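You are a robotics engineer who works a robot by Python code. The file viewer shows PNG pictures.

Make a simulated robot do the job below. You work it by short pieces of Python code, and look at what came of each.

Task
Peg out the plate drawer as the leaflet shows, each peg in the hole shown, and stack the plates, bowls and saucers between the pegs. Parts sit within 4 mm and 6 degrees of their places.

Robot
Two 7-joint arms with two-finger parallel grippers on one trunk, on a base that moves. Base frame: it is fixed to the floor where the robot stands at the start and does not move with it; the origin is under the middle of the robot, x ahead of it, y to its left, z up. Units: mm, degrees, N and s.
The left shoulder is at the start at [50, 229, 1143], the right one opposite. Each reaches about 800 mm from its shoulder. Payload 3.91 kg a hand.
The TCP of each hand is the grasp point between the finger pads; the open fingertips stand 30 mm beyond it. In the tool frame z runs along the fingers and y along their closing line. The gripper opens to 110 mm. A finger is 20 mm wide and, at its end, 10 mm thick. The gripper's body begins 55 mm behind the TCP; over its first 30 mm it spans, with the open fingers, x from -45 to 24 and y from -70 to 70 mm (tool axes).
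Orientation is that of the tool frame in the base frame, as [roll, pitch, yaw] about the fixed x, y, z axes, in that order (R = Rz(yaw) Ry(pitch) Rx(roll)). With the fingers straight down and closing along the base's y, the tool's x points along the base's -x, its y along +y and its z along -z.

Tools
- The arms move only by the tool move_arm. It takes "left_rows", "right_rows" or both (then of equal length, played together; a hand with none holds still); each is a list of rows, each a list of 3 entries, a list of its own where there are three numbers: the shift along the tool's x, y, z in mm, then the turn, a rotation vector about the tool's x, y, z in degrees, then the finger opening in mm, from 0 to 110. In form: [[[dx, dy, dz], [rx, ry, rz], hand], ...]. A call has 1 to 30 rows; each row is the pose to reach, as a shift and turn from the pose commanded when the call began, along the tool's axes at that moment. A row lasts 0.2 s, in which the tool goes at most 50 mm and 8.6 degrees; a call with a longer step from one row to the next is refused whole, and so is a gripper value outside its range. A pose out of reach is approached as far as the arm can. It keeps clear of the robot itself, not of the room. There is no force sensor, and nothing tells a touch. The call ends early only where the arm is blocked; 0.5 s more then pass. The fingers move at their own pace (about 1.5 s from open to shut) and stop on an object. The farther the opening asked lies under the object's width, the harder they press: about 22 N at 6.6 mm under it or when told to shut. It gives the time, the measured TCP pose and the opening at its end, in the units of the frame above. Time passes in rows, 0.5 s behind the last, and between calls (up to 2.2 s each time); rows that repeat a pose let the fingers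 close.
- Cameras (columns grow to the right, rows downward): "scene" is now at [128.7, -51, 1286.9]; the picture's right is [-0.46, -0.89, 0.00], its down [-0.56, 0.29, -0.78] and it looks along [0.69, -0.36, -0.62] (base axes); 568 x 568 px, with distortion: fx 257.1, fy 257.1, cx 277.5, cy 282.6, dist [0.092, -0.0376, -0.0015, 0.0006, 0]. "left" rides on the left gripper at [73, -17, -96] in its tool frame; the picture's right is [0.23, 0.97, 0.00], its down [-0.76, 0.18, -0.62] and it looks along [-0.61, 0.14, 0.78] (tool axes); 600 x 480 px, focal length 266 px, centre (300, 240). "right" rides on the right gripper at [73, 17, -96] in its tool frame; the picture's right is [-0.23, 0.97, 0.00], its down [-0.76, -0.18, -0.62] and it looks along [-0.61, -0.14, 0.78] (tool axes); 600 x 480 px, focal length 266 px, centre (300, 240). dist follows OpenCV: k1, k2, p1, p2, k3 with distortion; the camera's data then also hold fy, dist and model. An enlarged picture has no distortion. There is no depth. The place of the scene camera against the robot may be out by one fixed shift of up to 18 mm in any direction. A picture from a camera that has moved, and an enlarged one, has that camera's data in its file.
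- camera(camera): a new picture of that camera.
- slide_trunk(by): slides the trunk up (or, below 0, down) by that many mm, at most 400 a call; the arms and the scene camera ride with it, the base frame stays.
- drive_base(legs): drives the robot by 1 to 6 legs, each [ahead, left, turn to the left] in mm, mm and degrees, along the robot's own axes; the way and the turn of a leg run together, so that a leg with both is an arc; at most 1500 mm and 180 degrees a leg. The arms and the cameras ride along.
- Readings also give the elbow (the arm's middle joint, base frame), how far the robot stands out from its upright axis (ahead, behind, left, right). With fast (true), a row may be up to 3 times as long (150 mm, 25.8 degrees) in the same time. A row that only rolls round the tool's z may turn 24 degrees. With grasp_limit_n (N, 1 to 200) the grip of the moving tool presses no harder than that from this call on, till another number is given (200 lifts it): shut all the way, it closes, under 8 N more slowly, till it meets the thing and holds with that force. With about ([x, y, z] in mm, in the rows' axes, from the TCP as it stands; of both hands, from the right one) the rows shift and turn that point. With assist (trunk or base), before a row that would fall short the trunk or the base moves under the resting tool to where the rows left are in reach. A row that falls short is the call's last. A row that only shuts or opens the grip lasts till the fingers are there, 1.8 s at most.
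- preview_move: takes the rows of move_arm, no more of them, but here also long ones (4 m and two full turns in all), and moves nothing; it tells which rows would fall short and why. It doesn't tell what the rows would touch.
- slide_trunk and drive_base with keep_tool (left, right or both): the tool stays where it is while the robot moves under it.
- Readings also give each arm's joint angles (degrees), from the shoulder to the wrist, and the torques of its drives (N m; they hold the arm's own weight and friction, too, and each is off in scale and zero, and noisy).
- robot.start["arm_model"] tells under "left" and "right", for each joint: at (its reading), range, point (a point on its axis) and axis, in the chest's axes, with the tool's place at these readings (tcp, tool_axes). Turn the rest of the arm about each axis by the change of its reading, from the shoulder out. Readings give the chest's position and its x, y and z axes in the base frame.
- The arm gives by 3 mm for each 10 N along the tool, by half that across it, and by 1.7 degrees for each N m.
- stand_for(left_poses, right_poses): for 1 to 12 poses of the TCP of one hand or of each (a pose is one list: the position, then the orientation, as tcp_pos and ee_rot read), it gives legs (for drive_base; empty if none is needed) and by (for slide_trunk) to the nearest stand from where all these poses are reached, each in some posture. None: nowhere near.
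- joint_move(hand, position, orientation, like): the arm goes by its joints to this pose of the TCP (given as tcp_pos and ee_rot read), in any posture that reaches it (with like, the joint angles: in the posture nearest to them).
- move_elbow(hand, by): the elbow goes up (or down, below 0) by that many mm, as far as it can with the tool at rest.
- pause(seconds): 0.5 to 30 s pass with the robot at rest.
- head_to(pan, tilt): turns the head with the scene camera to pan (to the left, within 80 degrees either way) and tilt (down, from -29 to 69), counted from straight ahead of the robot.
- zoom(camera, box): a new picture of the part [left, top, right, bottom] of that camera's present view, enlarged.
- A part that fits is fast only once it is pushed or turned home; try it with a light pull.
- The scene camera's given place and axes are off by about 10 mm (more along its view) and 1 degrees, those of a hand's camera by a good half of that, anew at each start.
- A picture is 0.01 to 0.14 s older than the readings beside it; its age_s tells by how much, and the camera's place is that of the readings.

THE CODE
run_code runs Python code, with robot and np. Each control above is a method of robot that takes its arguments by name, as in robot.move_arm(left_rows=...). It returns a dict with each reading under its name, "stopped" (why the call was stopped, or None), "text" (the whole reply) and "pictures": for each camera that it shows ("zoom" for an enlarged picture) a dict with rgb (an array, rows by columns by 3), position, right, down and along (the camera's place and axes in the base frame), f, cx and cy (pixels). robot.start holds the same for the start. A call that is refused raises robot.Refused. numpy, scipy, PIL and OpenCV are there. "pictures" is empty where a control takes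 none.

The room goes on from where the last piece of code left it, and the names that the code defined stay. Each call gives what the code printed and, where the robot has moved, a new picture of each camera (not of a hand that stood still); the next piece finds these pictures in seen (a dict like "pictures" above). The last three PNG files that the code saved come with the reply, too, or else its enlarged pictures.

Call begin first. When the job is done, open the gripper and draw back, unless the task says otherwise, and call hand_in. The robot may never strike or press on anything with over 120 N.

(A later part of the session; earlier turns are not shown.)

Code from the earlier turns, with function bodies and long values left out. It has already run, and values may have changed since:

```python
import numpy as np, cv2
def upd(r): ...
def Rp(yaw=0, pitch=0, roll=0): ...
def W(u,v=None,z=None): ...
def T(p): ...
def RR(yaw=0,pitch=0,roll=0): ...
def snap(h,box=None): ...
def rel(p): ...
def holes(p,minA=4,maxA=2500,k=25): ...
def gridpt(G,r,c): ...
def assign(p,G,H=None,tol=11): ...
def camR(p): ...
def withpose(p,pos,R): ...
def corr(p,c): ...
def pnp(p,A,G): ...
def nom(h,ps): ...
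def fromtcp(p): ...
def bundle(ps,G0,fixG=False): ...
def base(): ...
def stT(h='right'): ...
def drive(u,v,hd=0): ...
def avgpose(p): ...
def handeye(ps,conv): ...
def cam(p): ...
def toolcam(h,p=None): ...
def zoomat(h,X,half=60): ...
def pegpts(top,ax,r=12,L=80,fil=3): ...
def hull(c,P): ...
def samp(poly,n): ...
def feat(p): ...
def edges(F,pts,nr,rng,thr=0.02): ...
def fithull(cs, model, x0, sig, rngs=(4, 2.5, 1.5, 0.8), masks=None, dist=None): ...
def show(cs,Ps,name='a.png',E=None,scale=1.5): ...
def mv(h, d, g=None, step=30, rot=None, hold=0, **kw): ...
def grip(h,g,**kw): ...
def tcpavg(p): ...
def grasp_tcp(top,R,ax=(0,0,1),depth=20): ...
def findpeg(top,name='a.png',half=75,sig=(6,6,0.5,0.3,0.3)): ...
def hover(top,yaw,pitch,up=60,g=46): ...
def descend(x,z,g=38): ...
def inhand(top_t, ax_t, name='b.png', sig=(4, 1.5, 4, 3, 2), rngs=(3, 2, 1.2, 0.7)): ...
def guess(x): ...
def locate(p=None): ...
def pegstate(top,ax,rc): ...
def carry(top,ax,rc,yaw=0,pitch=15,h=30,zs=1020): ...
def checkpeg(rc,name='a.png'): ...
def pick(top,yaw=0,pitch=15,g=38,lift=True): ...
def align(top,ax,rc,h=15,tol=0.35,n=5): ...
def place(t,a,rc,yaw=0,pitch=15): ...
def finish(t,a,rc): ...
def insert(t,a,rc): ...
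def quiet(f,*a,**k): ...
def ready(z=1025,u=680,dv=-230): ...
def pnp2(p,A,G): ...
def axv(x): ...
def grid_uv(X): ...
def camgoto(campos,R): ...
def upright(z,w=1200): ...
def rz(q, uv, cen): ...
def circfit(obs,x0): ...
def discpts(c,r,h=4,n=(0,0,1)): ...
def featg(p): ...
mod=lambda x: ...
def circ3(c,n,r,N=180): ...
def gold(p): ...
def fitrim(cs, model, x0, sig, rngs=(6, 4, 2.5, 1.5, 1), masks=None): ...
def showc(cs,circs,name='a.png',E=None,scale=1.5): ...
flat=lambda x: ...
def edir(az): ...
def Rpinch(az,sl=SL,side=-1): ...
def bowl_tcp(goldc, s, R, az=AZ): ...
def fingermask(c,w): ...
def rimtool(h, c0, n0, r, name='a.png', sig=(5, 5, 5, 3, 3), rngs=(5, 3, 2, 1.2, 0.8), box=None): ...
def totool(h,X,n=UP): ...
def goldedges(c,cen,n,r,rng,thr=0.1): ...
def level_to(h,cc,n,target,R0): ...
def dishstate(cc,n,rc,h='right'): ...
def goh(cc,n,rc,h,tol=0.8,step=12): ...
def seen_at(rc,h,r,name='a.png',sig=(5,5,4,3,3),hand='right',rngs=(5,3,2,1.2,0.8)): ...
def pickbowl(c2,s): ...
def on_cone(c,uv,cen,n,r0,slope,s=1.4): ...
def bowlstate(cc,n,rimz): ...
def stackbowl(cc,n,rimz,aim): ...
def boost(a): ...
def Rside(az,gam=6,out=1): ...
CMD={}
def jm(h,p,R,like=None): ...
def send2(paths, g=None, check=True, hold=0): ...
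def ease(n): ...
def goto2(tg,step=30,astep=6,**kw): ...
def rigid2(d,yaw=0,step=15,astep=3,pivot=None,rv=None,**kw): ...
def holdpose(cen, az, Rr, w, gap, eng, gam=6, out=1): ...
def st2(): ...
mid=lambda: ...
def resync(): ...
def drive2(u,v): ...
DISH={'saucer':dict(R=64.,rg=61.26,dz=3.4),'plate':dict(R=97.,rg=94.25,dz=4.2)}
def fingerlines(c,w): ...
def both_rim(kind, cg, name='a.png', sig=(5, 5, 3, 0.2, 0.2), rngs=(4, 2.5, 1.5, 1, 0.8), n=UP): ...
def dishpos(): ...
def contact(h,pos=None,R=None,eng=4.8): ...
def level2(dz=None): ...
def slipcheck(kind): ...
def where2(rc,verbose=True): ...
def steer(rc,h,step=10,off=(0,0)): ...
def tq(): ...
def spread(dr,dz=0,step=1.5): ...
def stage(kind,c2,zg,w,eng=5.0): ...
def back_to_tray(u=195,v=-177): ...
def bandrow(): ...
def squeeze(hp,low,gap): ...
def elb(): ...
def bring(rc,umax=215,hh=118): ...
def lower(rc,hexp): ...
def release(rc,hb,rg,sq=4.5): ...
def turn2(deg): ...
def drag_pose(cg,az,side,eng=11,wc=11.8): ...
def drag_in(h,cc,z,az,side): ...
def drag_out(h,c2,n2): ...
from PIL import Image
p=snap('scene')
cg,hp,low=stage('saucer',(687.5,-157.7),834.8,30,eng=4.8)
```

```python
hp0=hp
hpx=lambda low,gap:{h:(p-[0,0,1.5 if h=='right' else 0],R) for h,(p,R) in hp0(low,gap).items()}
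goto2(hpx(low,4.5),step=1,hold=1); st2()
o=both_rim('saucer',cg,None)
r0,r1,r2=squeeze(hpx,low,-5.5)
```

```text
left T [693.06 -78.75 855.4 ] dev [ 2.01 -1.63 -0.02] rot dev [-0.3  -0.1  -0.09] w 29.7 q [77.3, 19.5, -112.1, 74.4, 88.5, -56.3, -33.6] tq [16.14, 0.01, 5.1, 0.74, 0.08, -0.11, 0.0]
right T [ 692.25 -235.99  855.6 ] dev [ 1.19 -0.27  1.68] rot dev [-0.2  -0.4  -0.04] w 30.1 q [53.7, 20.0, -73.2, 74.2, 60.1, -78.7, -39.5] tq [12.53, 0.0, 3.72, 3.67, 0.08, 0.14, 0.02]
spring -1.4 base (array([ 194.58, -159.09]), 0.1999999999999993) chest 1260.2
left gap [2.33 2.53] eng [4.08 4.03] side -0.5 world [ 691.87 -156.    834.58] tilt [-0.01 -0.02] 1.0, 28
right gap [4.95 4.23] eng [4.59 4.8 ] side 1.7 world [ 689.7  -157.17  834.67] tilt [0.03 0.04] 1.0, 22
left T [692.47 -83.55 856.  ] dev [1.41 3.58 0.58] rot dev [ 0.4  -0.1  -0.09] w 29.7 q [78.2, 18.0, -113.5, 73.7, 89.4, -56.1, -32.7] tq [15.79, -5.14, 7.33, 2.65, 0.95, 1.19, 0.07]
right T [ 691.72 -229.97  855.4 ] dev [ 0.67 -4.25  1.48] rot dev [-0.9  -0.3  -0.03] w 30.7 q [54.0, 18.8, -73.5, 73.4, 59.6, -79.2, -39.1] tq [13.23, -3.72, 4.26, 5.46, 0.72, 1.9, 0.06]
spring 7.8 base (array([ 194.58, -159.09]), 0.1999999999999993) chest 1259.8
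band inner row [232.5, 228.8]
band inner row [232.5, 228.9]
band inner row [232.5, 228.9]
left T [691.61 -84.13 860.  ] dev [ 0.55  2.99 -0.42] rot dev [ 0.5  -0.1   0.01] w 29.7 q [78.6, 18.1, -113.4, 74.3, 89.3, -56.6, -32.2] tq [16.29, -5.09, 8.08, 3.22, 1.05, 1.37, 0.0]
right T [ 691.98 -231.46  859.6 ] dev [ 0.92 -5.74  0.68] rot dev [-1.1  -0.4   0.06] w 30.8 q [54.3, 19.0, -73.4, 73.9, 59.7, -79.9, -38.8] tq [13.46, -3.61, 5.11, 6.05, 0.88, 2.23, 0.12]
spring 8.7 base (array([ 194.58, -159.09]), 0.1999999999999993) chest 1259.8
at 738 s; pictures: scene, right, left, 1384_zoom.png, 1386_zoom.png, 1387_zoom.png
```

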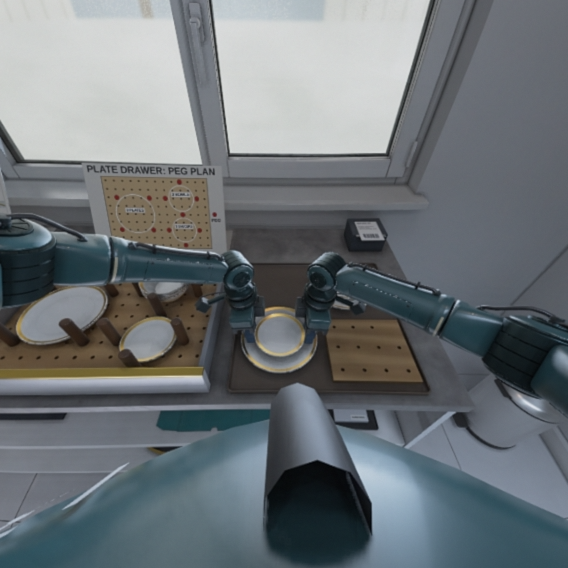

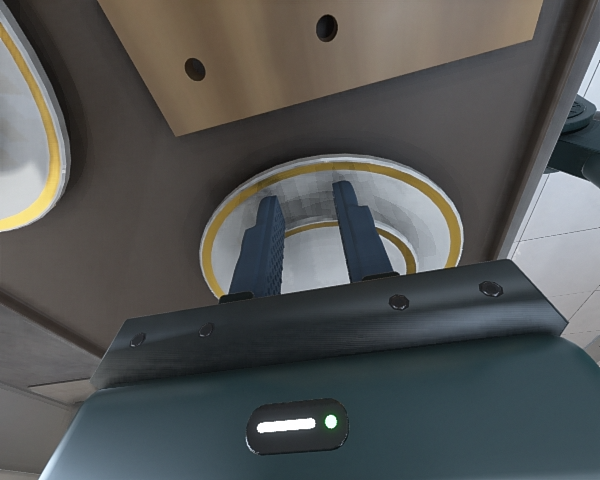

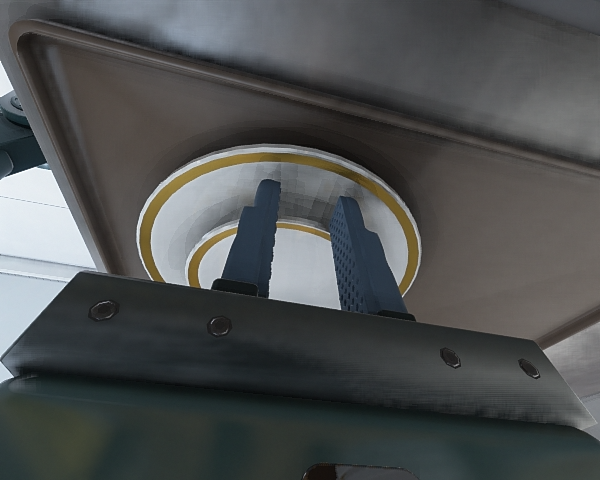

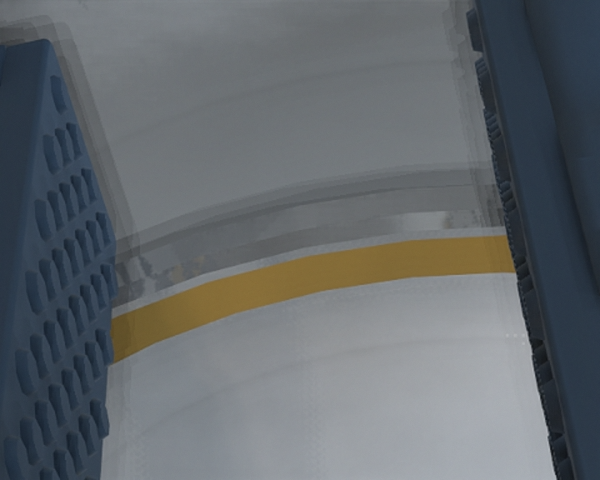

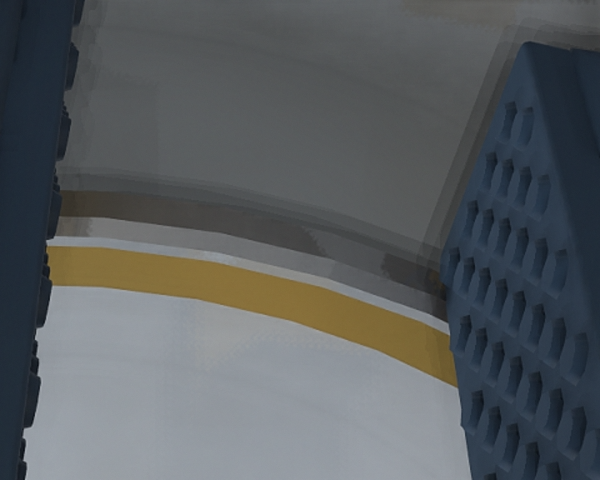

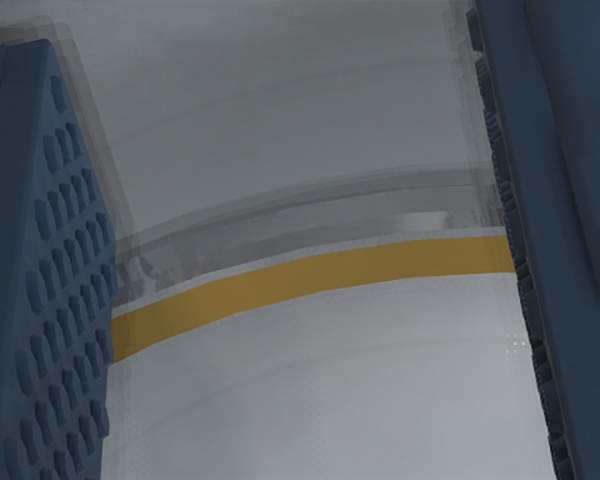

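```python
rigid2([0,0,5],step=2)
rigid2([0,0,0],yaw=45,astep=2.5,hold=1); st2(); bandrow(); level2(); st2(); bandrow(); elb()
```

```text
left T [ 639.96 -104.93  864.3 ] dev [-2.09  2.49 -1.12] rot dev [ 0.63 -0.07  0.05] w 30.0 q [79.3, 19.2, -114.8, 89.5, 75.2, -57.6, 32.1] tq [17.5, -2.6, 8.86, 0.66, -0.58, 1.4, -0.09]
right T [ 742.65 -210.24  865.7 ] dev [ 2.6  -4.82  1.78] rot dev [-0.85 -0.85  0.  ] w 30.6 q [61.9, 6.4, -76.0, 48.8, 67.1, -79.6, -94.3] tq [13.27, -4.29, 3.58, 5.39, 1.36, 0.37, 0.04]
spring 8.5 base (array([ 194.58, -159.09]), 0.1999999999999993) chest 1260.1
band inner row [231.5, 227.7]
left-right height -1.2
left T [ 640.06 -104.9   864.3 ] dev [-2.    2.52 -1.73] rot dev [ 0.63 -0.07  0.05] w 30.0 q [79.3, 19.2, -114.8, 89.4, 75.2, -57.6, 32.1] tq [17.42, -2.75, 8.36, 0.98, -0.62, 1.38, -0.04]
right T [ 743.06 -210.21  864.  ] dev [ 3.01 -4.79  0.7 ] rot dev [-0.85 -0.85  0.  ] w 30.6 q [61.9, 6.2, -76.0, 48.4, 67.1, -79.5, -94.5] tq [12.81, -4.34, 3.44, 5.33, 1.27, 0.37, 0.1]
spring 8.7 base (array([ 194.58, -159.09]), 0.1999999999999993) chest 1260.1
band inner row [231.3, 227.7]
left elbow [ 540.26  153.38 1196.9 ] q [79.3, 19.2, -114.8, 89.4, 75.2, -57.6, 32.1]
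right elbow [ 522.9  -401.19 1123.5 ] q [61.9, 6.2, -76.0, 48.4, 67.1, -79.5, -94.5]
at 744 s; pictures: scene, right, left, 1394_zoom.png, 1397_zoom.png, 1398_zoom.png
```

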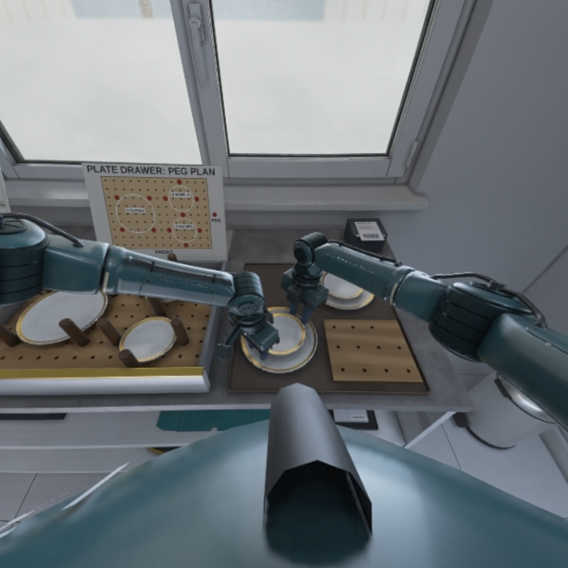

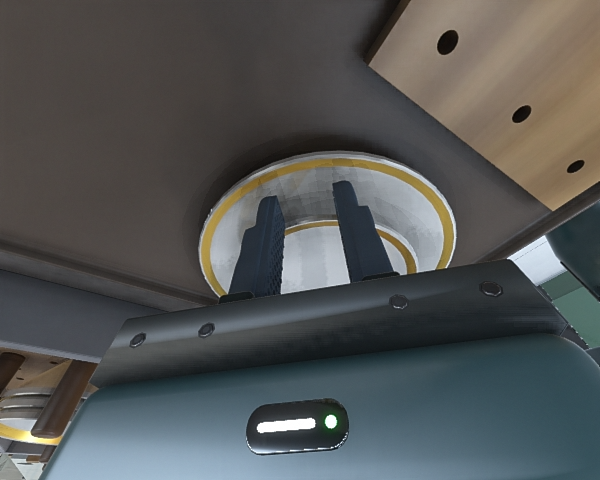

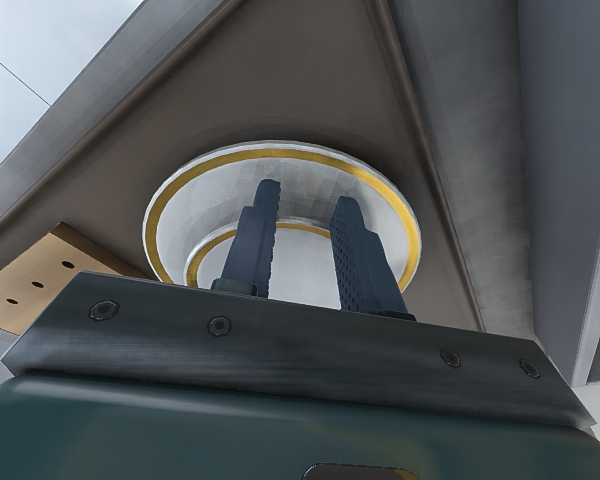

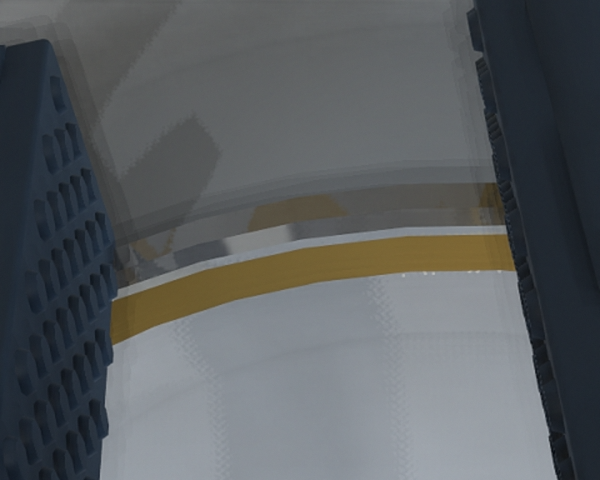

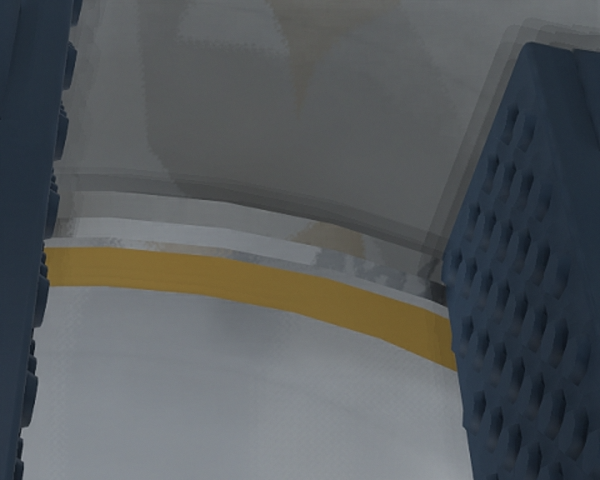

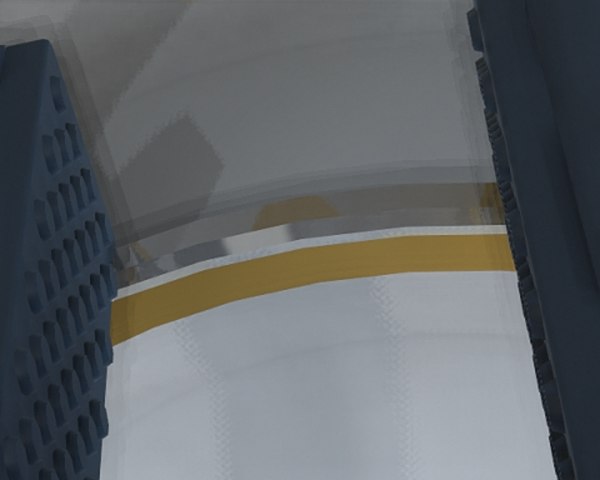

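```python
cm=(contact('left')+contact('right'))/2+[0,0,DISH['saucer']['dz']]
print(T(cm),DISH)
o=both_rim('saucer',cm,'a.png',sig=(5,5,4,4,4))
upd(robot.pause(seconds=3)); bandrow()
```

```text
[ 691.76 -157.6   843.36] {'saucer': {'R': 64.0, 'rg': 61.26, 'dz': 3.4}, 'plate': {'R': 97.0, 'rg': 94.25, 'dz': 4.2}}
left gap [-1.89 -1.84] eng [4.43 2.47] side -0.2 world [ 691.56 -157.31  843.24] tilt [1.86 2.83] 1.0, 27
right gap [-1.11 -1.67] eng [3.61 5.28] side 1.2 world [ 690.43 -160.35  843.32] tilt [2.74 1.7 ] 1.0, 23
band inner row [231.3, 227.7]
at 747 s; pictures: scene, a.png
```

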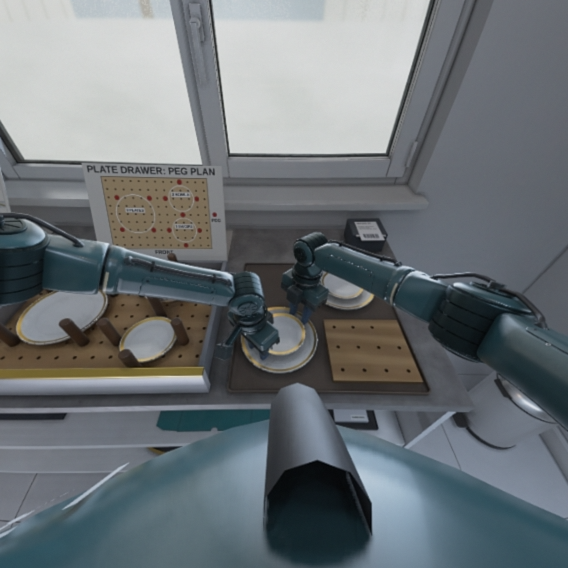

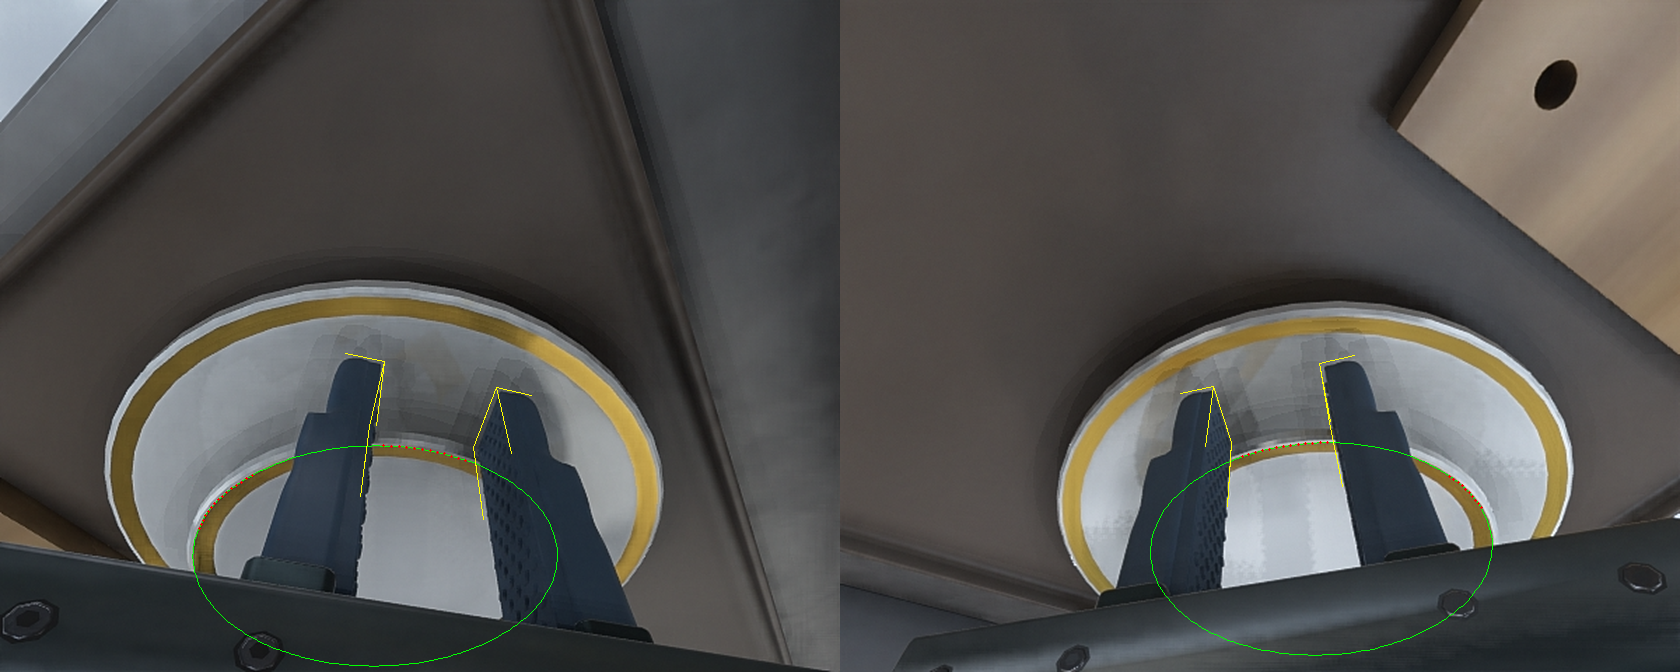

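```python
rigid2([0,0,-5.5],step=2,hold=1)
cm=(contact('left')+contact('right'))/2+[0,0,3.4]
o=both_rim('saucer',cm,None,sig=(5,5,4,4,4))
rigid2([0,0,-2],step=1,hold=1)
cm=(contact('left')+contact('right'))/2+[0,0,3.4]
o=both_rim('saucer',cm,None,sig=(5,5,4,4,4)); st2()
```

```text
left gap [-1.85 -1.74] eng [4.34 2.34] side -0.3 world [ 691.73 -157.86  838.22] tilt [1.73 3.07] 1.0, 27
right gap [-1.82 -2.21] eng [4.42 6.05] side 0.9 world [ 692.22 -161.09  837.94] tilt [2.05 2.14] 1.0, 23
left gap [-1.67 -1.49] eng [3.81 2.33] side -0.4 world [ 690.97 -158.04  837.1 ] tilt [0.72 2.6 ] 1.0, 28
right gap [-1.21 -1.74] eng [4.17 5.41] side 1.2 world [ 692.41 -160.05  836.45] tilt [1.48 1.68] 1.0, 23
left T [ 639.84 -106.22  858.5 ] dev [-2.21  1.2  -0.03] rot dev [ 0.63 -0.21  0.06] w 30.0 q [79.1, 18.5, -116.0, 88.3, 75.3, -56.2, 32.1] tq [16.59, -2.6, 8.02, 0.89, -0.62, 1.26, 0.04]
right T [ 745.2  -209.33  858.6 ] dev [ 5.14 -3.91  2.8 ] rot dev [-0.64 -0.78 -0.01] w 30.5 q [61.4, 5.5, -76.1, 46.8, 66.9, -78.5, -95.3] tq [12.84, -3.88, 3.27, 5.39, 1.27, 0.24, 0.07]
spring 8.8 base (array([ 194.58, -159.09]), 0.1999999999999993) chest 1261.4
at 749 s; pictures: scene, right, left, 1409_zoom.png, 1412_zoom.png, 1413_zoom.png
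```

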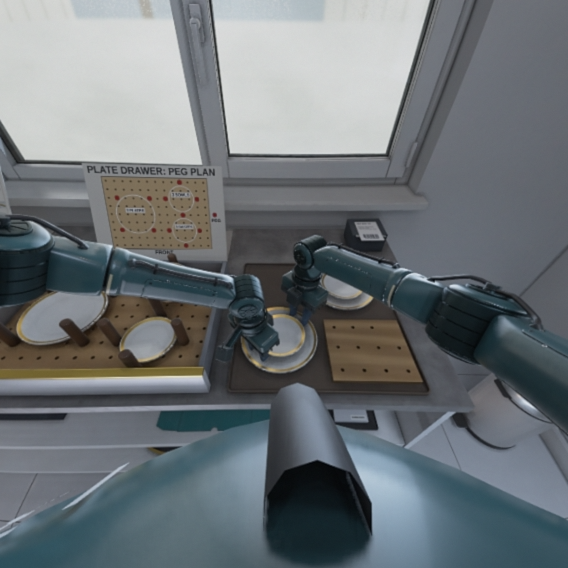

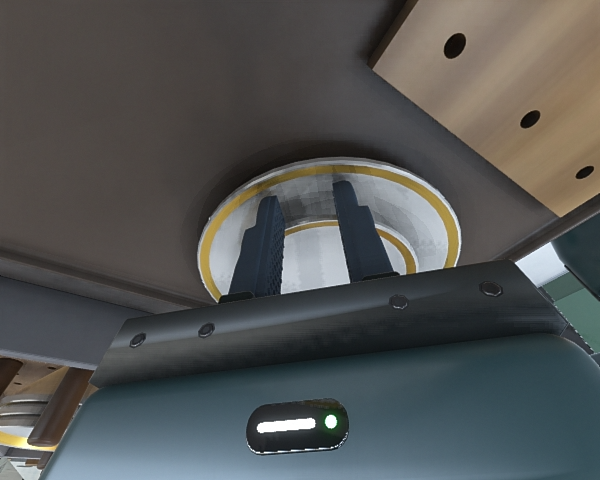

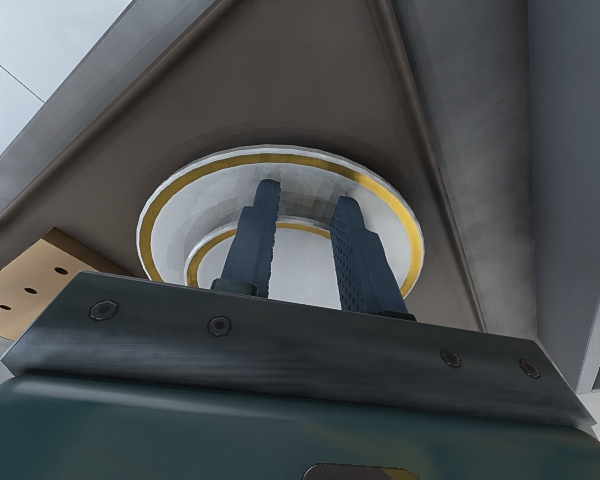

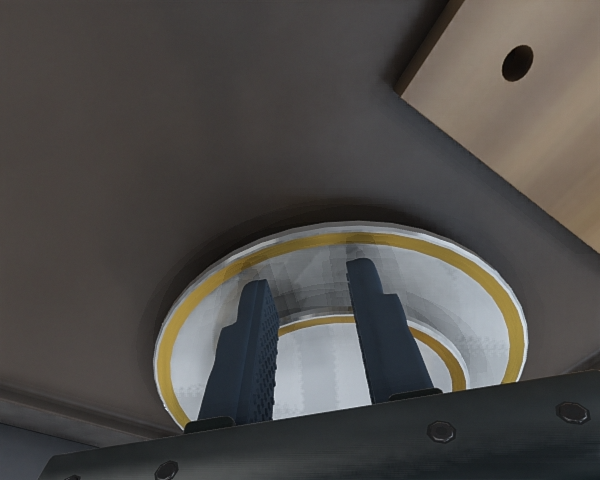

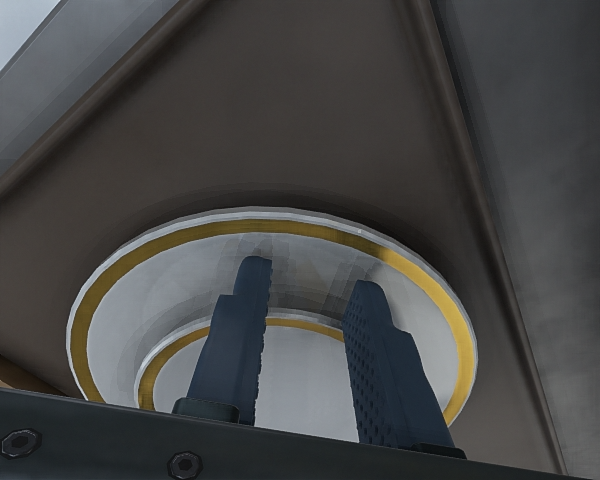

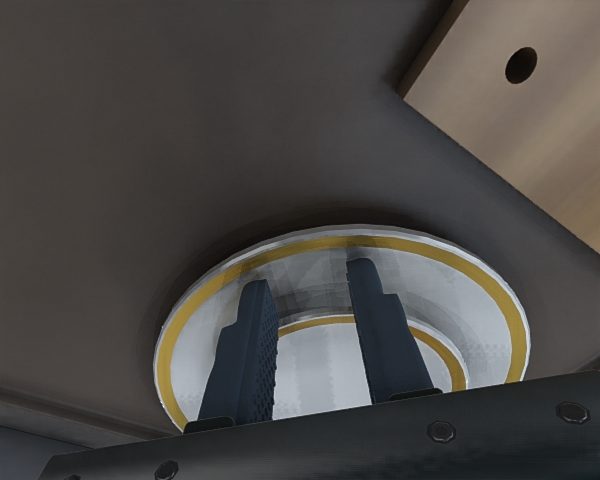

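```python
rigid2([0,0,-2],step=1,hold=1)
cm=(contact('left')+contact('right'))/2+[0,0,3.4]
o=both_rim('saucer',cm,None,sig=(5,5,4,4,4))
spread(4.2,1.0); spread(5)
cm=np.r_[cm[:2],834.8]
o=both_rim('saucer',cm,'a.png',sig=(5,5,3,0.2,0.2)); st2()
```

```text
left gap [-2.06 -1.94] eng [4.03 3.69] side -0.3 world [ 691.93 -157.81  835.  ] tilt [-0.14  0.42] 1.0, 29
right gap [-1.04 -1.61] eng [5.19 5.25] side 1.2 world [ 691.41 -160.57  835.71] tilt [-0.28  0.29] 1.0, 25
left gap [1.5  1.39] eng [2.29 2.13] side 0.2 world [ 691.07 -157.49  833.95] tilt [ 0.04 -0.01] 1.0, 28
right gap [3.   2.03] eng [4.36 4.46] side 2.2 world [ 690.75 -160.12  833.98] tilt [-0.    0.01] 1.0, 24
left T [ 637.4  -103.11  856.7 ] dev [ 1.85 -2.19 -0.83] rot dev [-0.07 -0.49 -0.17] w 29.9 q [79.1, 19.7, -116.1, 90.1, 73.9, -55.5, 33.0] tq [14.43, 0.16, 5.68, 1.06, -0.01, -0.05, -0.06]
right T [ 746.99 -212.02  855.5 ] dev [ 0.42 -0.1   0.7 ] rot dev [-0.21 -0.49 -0.12] w 30.0 q [61.5, 5.0, -75.6, 44.7, 67.5, -78.2, -97.0] tq [14.97, -0.74, 2.8, 2.47, 0.05, 0.14, -0.02]
spring -2.5 base (array([ 194.58, -159.09]), 0.1999999999999993) chest 1261.4
at 752 s; pictures: scene, left, a.png
```

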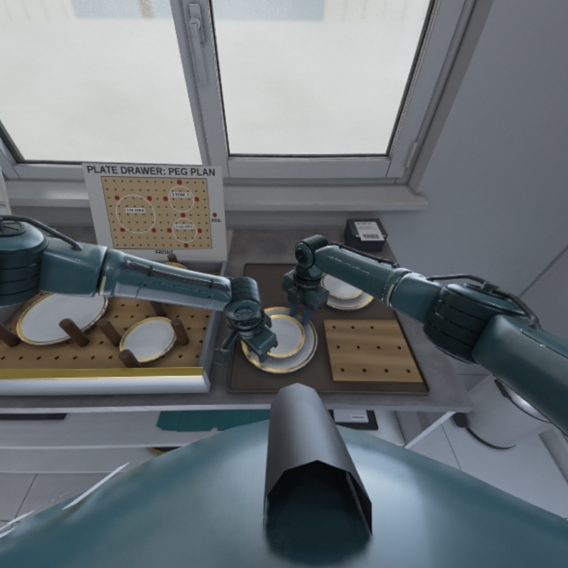

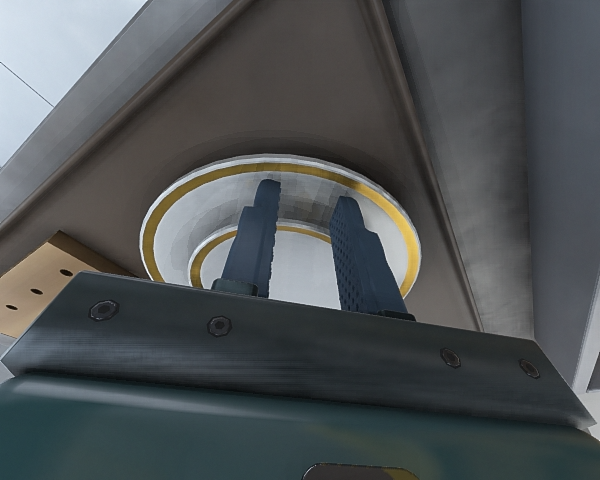

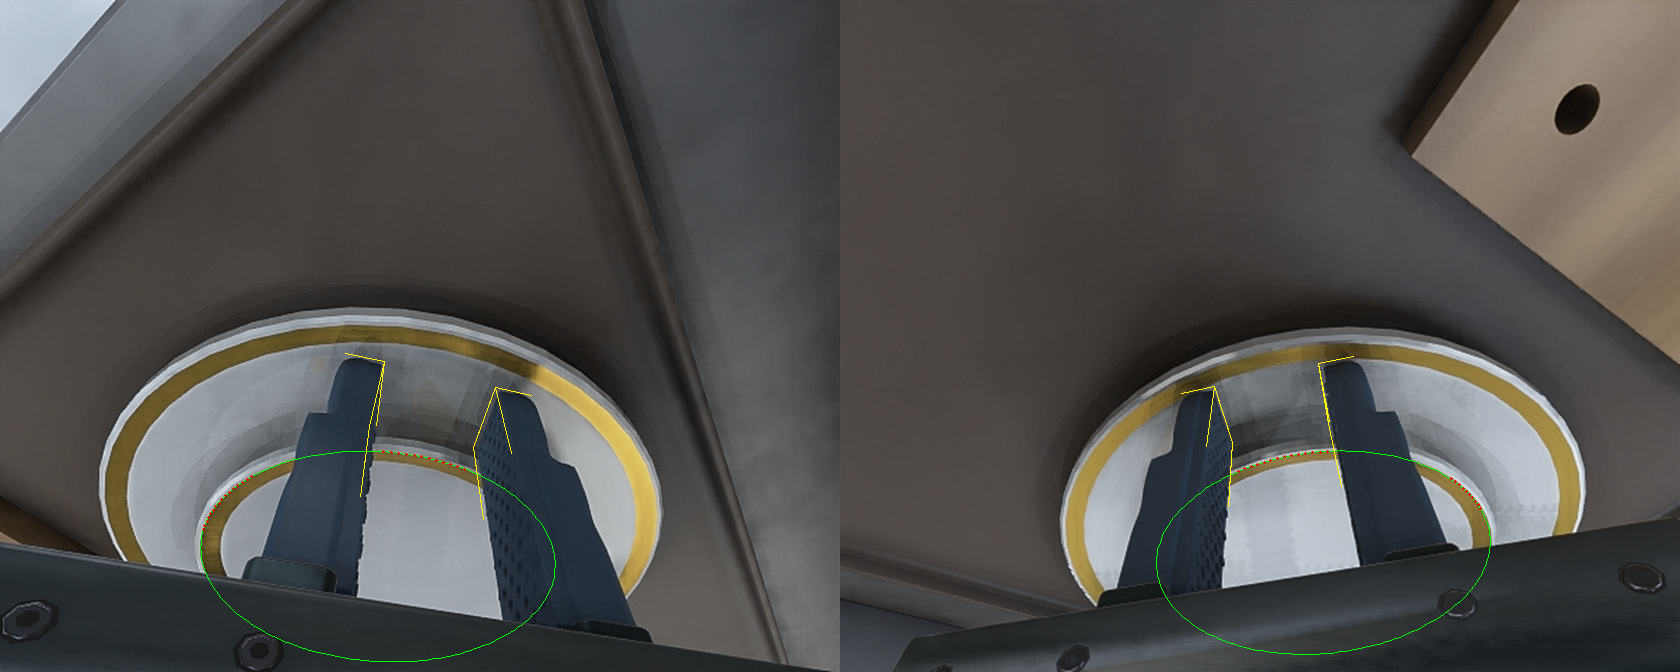

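```python
goto2({'left':(CMD['left'][0]-[0,0,2.0]+CMD['left'][1].apply([0,0.5,0]),CMD['left'][1]),'right':(CMD['right'][0]+CMD['right'][1].apply([0,1.0,0]),CMD['right'][1])},step=1,hold=1)
o=both_rim('saucer',cm,None,sig=(5,5,3,0.2,0.2))
spread(-4.5,step=2); spread(-5.0,step=1.5); st2()
bandrow(); rigid2([0,0,5],step=2,hold=1); bandrow(); upd(robot.pause(seconds=3)); bandrow()
rigid2([0,0,15],step=5,hold=1); bandrow()
cm=(contact('left')+contact('right'))/2+[0,0,3.4]
o=both_rim('saucer',cm,'a.png',sig=(5,5,4,4,4)); st2()
```

```text
left gap [2.82 2.73] eng [3.41 3.25] side 0.2 world [ 690.14 -157.68  834.72] tilt [0.06 0.04] 1.0, 28
right gap [3.29 3.04] eng [4.1 4.2] side 0.6 world [ 691.27 -159.74  834.79] tilt [0.04 0.01] 1.0, 21
left T [ 641.32 -104.92  856.  ] dev [-1.24  2.42  0.47] rot dev [ 0.21  0.35 -0.21] w 30.1 q [78.6, 18.7, -115.5, 87.8, 75.7, -56.1, 30.8] tq [16.98, -2.47, 8.76, -0.48, -0.87, 1.54, 0.06]
right T [ 743.55 -209.43  856.8 ] dev [ 4.35 -3.58  2.  ] rot dev [-0.78 -0.92 -0.21] w 30.0 q [61.2, 5.7, -75.9, 47.0, 66.5, -78.5, -95.1] tq [11.64, -4.29, 3.21, 6.05, 1.51, -0.06, 0.08]
spring 8.2 base (array([ 194.58, -159.09]), 0.1999999999999993) chest 1261.4
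band inner row [232.1, 227.5]
band inner row [232.1, 227.5]
band inner row [232.0, 227.5]
band inner row [232.3, 227.3]
left gap [-2.03 -1.71] eng [3.89 3.98] side -0.6 world [ 690.27 -157.62  853.59] tilt [-0.78  0.57] 1.0, 29
right gap [-0.9  -1.28] eng [3.44 3.45] side 0.8 world [ 691.36 -160.78  853.08] tilt [-0.18  0.1 ] 1.0, 24
left T [ 640.09 -104.99  873.  ] dev [-2.47  2.35 -2.53] rot dev [ 0.43  0.42 -0.3 ] w 30.1 q [80.4, 19.6, -114.6, 90.3, 76.5, -57.9, 31.4] tq [17.81, -1.06, 8.96, -0.45, -0.83, 1.43, 0.02]
right T [ 744.79 -211.03  875.7 ] dev [ 5.59 -5.18  0.9 ] rot dev [-0.85 -0.99 -0.21] w 30.3 q [63.0, 7.6, -77.1, 51.3, 68.3, -80.2, -92.7] tq [12.54, -3.74, 3.45, 6.01, 1.55, -0.2, 0.08]
spring 11.0 base (array([ 194.58, -159.09]), 0.1999999999999993) chest 1263.3
at 760 s; pictures: scene, right, left, a.png
```

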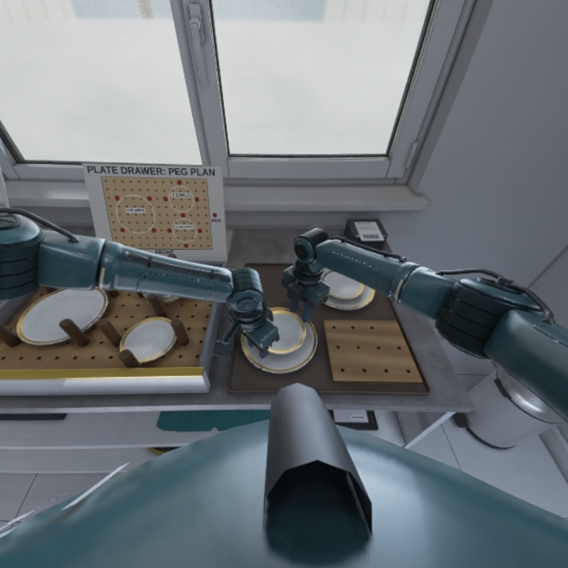

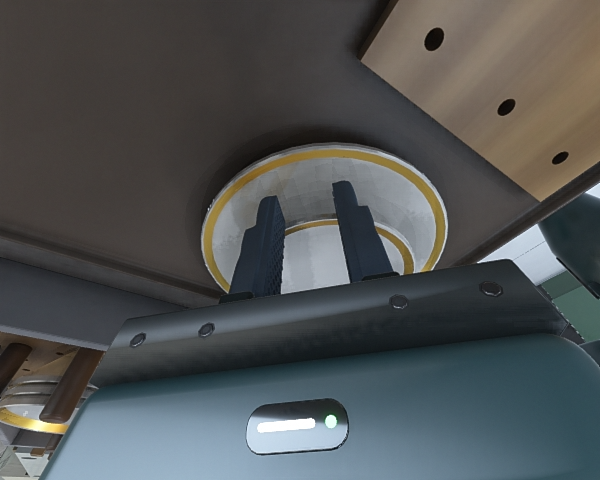

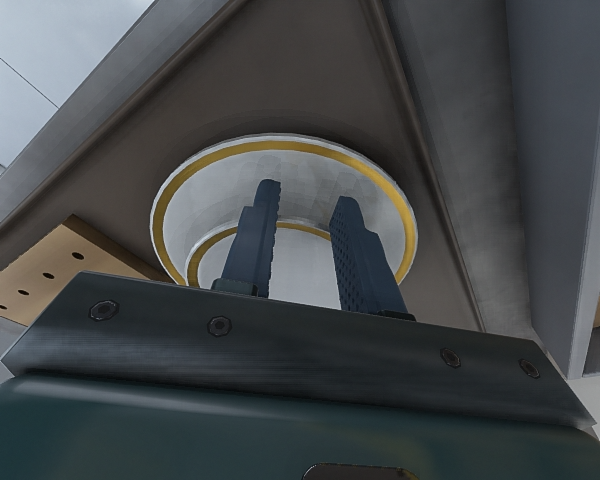

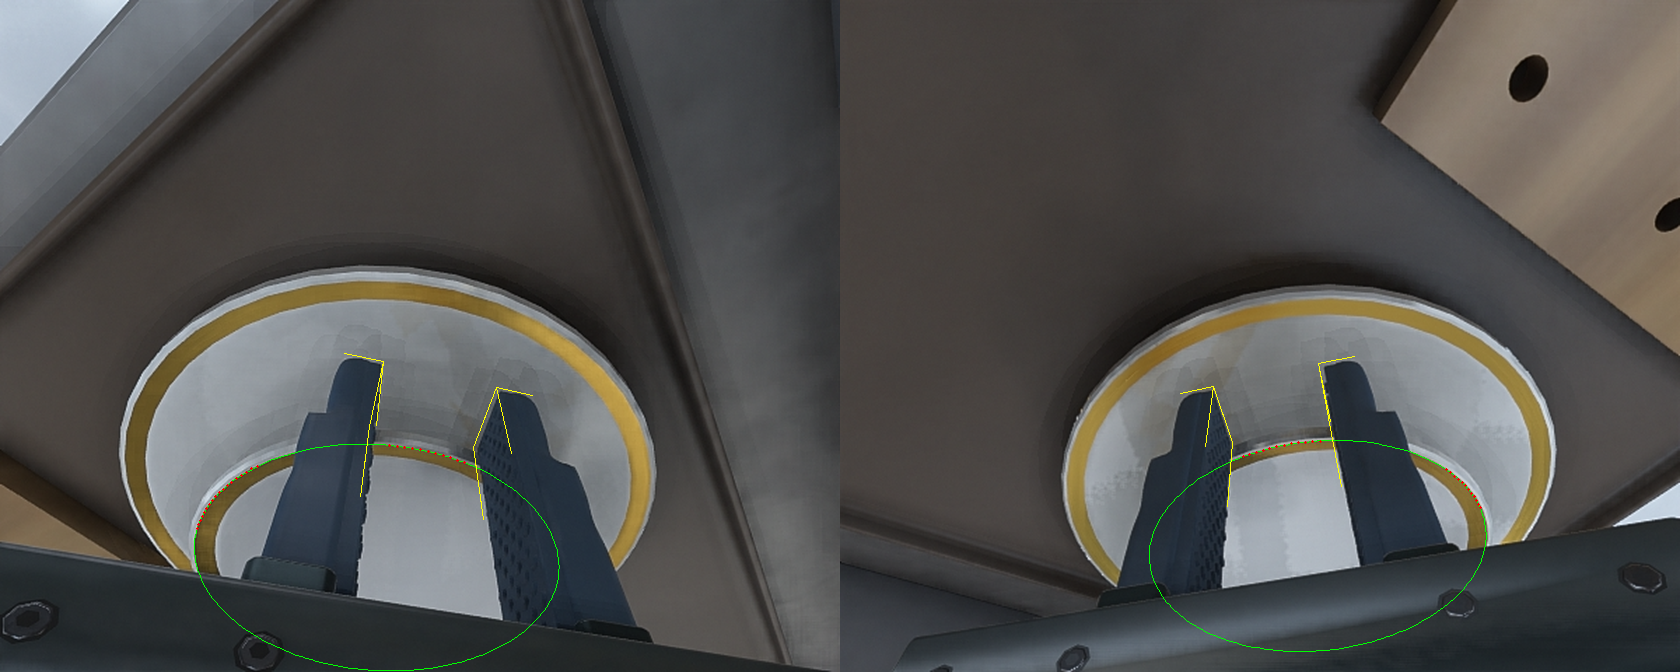

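```python
rigid2([0,0,90],step=12,hold=1); bandrow(); st2()
cm=(contact('left')+contact('right'))/2+[0,0,3.4]
o=both_rim('saucer',cm,'a.png',sig=(5,5,4,4,4)); elb()
```

```text
band inner row [232.0, 227.2]
left T [ 638.9  -105.89  964.4 ] dev [-3.66  1.45 -1.13] rot dev [ 0.43  0.56 -0.31] w 30.1 q [89.5, 23.4, -109.6, 98.8, 83.5, -66.0, 31.8] tq [18.09, -1.07, 9.63, -0.8, -1.04, 1.78, 0.06]
right T [ 742.51 -209.44  965.3 ] dev [ 3.31 -3.59  0.5 ] rot dev [-0.99 -0.99 -0.1 ] w 30.3 q [69.0, 11.5, -73.4, 62.3, 70.8, -90.5, -87.1] tq [12.37, -4.59, 4.19, 5.7, 1.86, 0.25, 0.06]
spring 8.5 base (array([ 194.58, -159.09]), 0.1999999999999993) chest 1264.2
left gap [-1.96 -1.71] eng [3.94 3.88] side -0.5 world [ 689.28 -157.79  943.41] tilt [-0.39  0.66] 1.0, 29
right gap [-1.43 -1.79] eng [4.08 4.1 ] side 0.7 world [ 690.27 -160.09  943.78] tilt [ 0.05 -0.02] 1.0, 24
left elbow [ 539.49  177.24 1256.2 ] q [89.5, 23.4, -109.6, 98.8, 83.5, -66.0, 31.8]
right elbow [ 540.25 -429.81 1159.2 ] q [69.0, 11.5, -73.4, 62.3, 70.8, -90.5, -87.1]
at 762 s; pictures: scene, right, left, a.png
```

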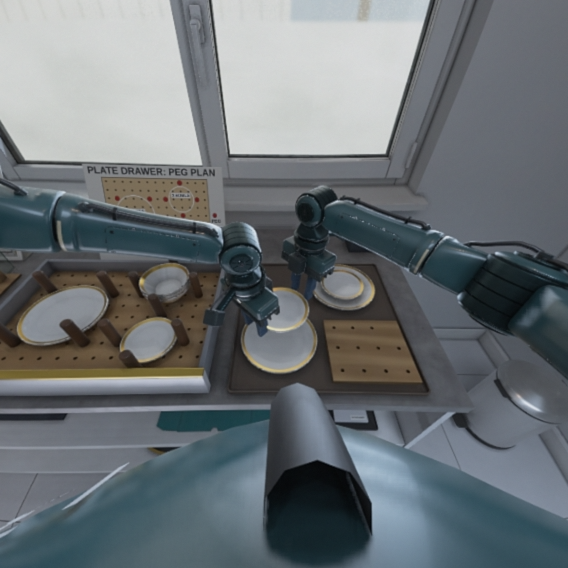

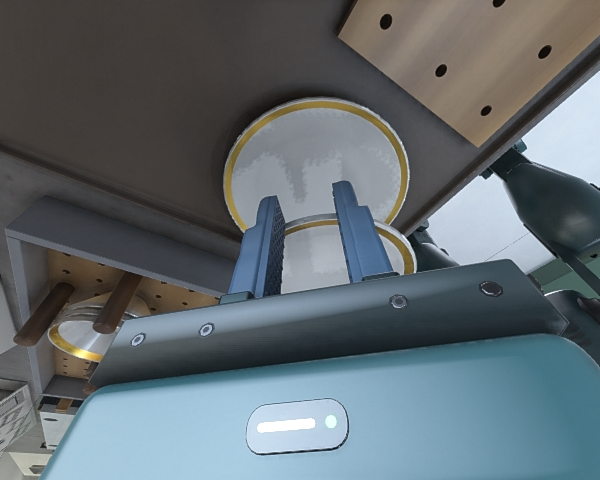

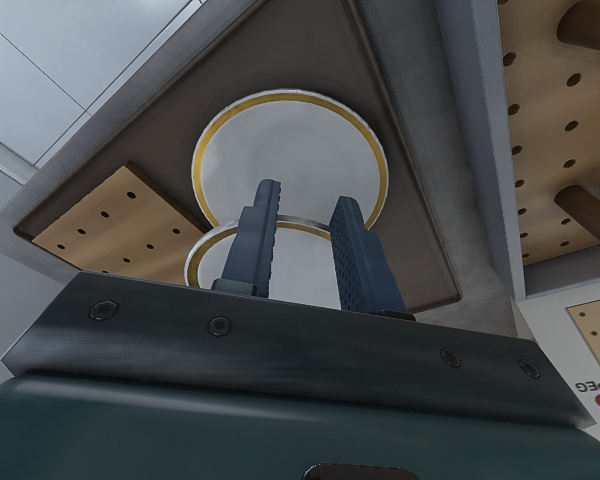

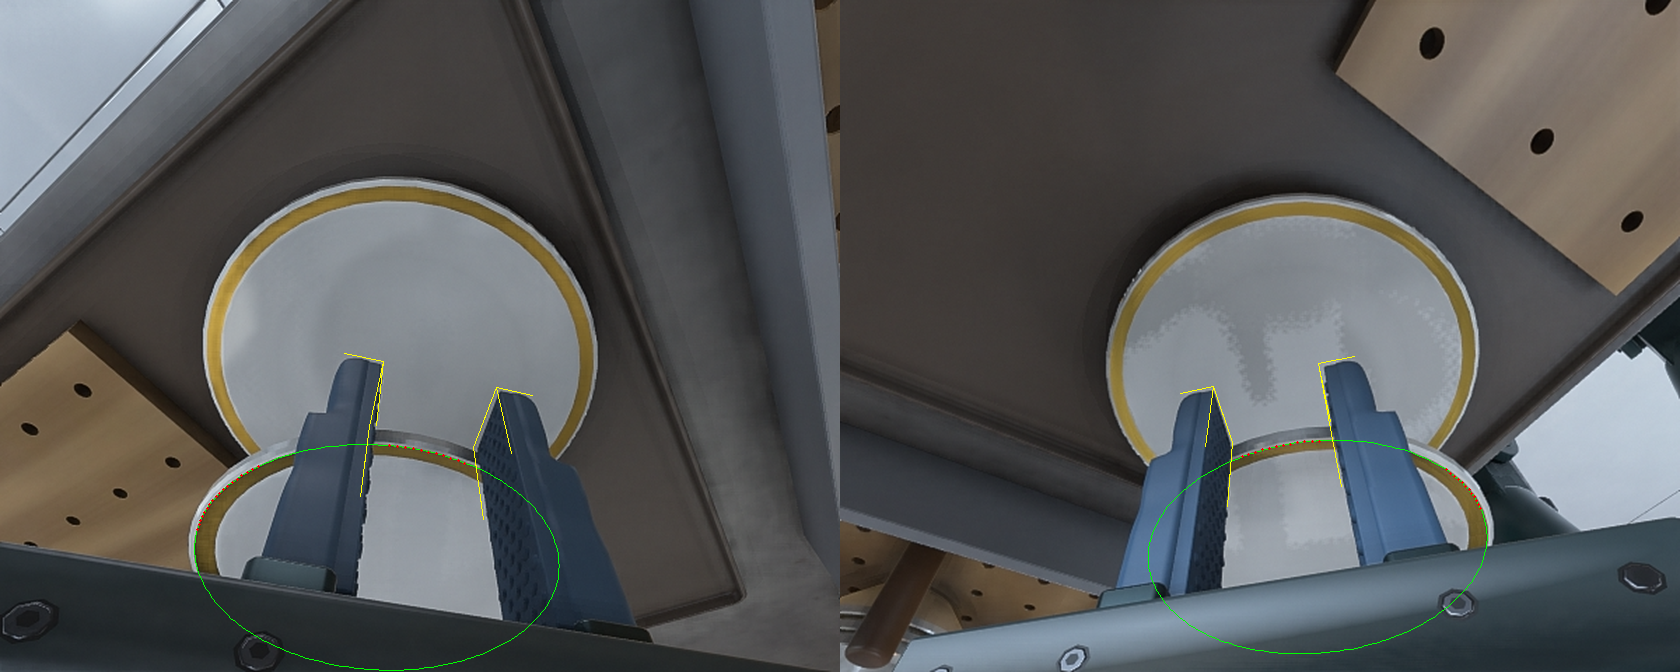

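```python
bring((6,9)); bandrow()
cm=(contact('left')+contact('right'))/2+[0,0,3.4]
o=both_rim('saucer',cm,'a.png',sig=(5,5,4,4,4))
```

```text
band inner row [233.6, 227.2]
centre off [ 1.71 -0.41] grip height 121.1 L-R -1.7 span 122.2 [(0.09, 17), (0.12, 19)]
centre off [ 0.27 -0.3 ] grip height 118.0 L-R 0.8 span 122.3 [(0.08, 19), (0.09, 17)]
left T [623.5  212.79 962.4 ] dev [-2.59  2.93 -0.88] rot dev [ 0.43  0.56 -0.1 ] w 30.1 q [89.3, 23.6, -109.7, 99.1, 83.1, -65.8, 32.1] tq [17.55, -1.78, 9.43, -1.01, -1.09, 1.84, 0.08]
right T [726.27 108.24 962.6 ] dev [ 4.23 -2.43  1.76] rot dev [-0.86 -0.98 -0.  ] w 30.3 q [68.6, 11.6, -73.5, 62.7, 70.6, -90.2, -86.8] tq [12.55, -4.91, 4.26, 5.81, 1.82, 0.32, 0.07]
spring 8.5 base (array([180.95, 161.29]), -0.10000000000000142) chest 1263.4
left elbow [ 527.27  493.77 1253.2 ] q [89.3, 23.6, -109.7, 99.1, 83.1, -65.8, 32.1]
right elbow [ 521.77 -115.35 1156.4 ] q [68.6, 11.6, -73.5, 62.7, 70.6, -90.2, -86.8]
band inner row [233.5, 227.3]
left gap [-2.75 -2.39] eng [4.46 4.53] side -0.7 world [673.58 161.47 941.3 ] tilt [ 0.09 -0.09] 1.0, 30
right gap [-1.57 -1.82] eng [4.11 4.37] side 0.5 world [674.42 157.85 940.6 ] tilt [0.5  0.14] 1.0, 25
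at 767 s; pictures: scene, right, left, a.png
```

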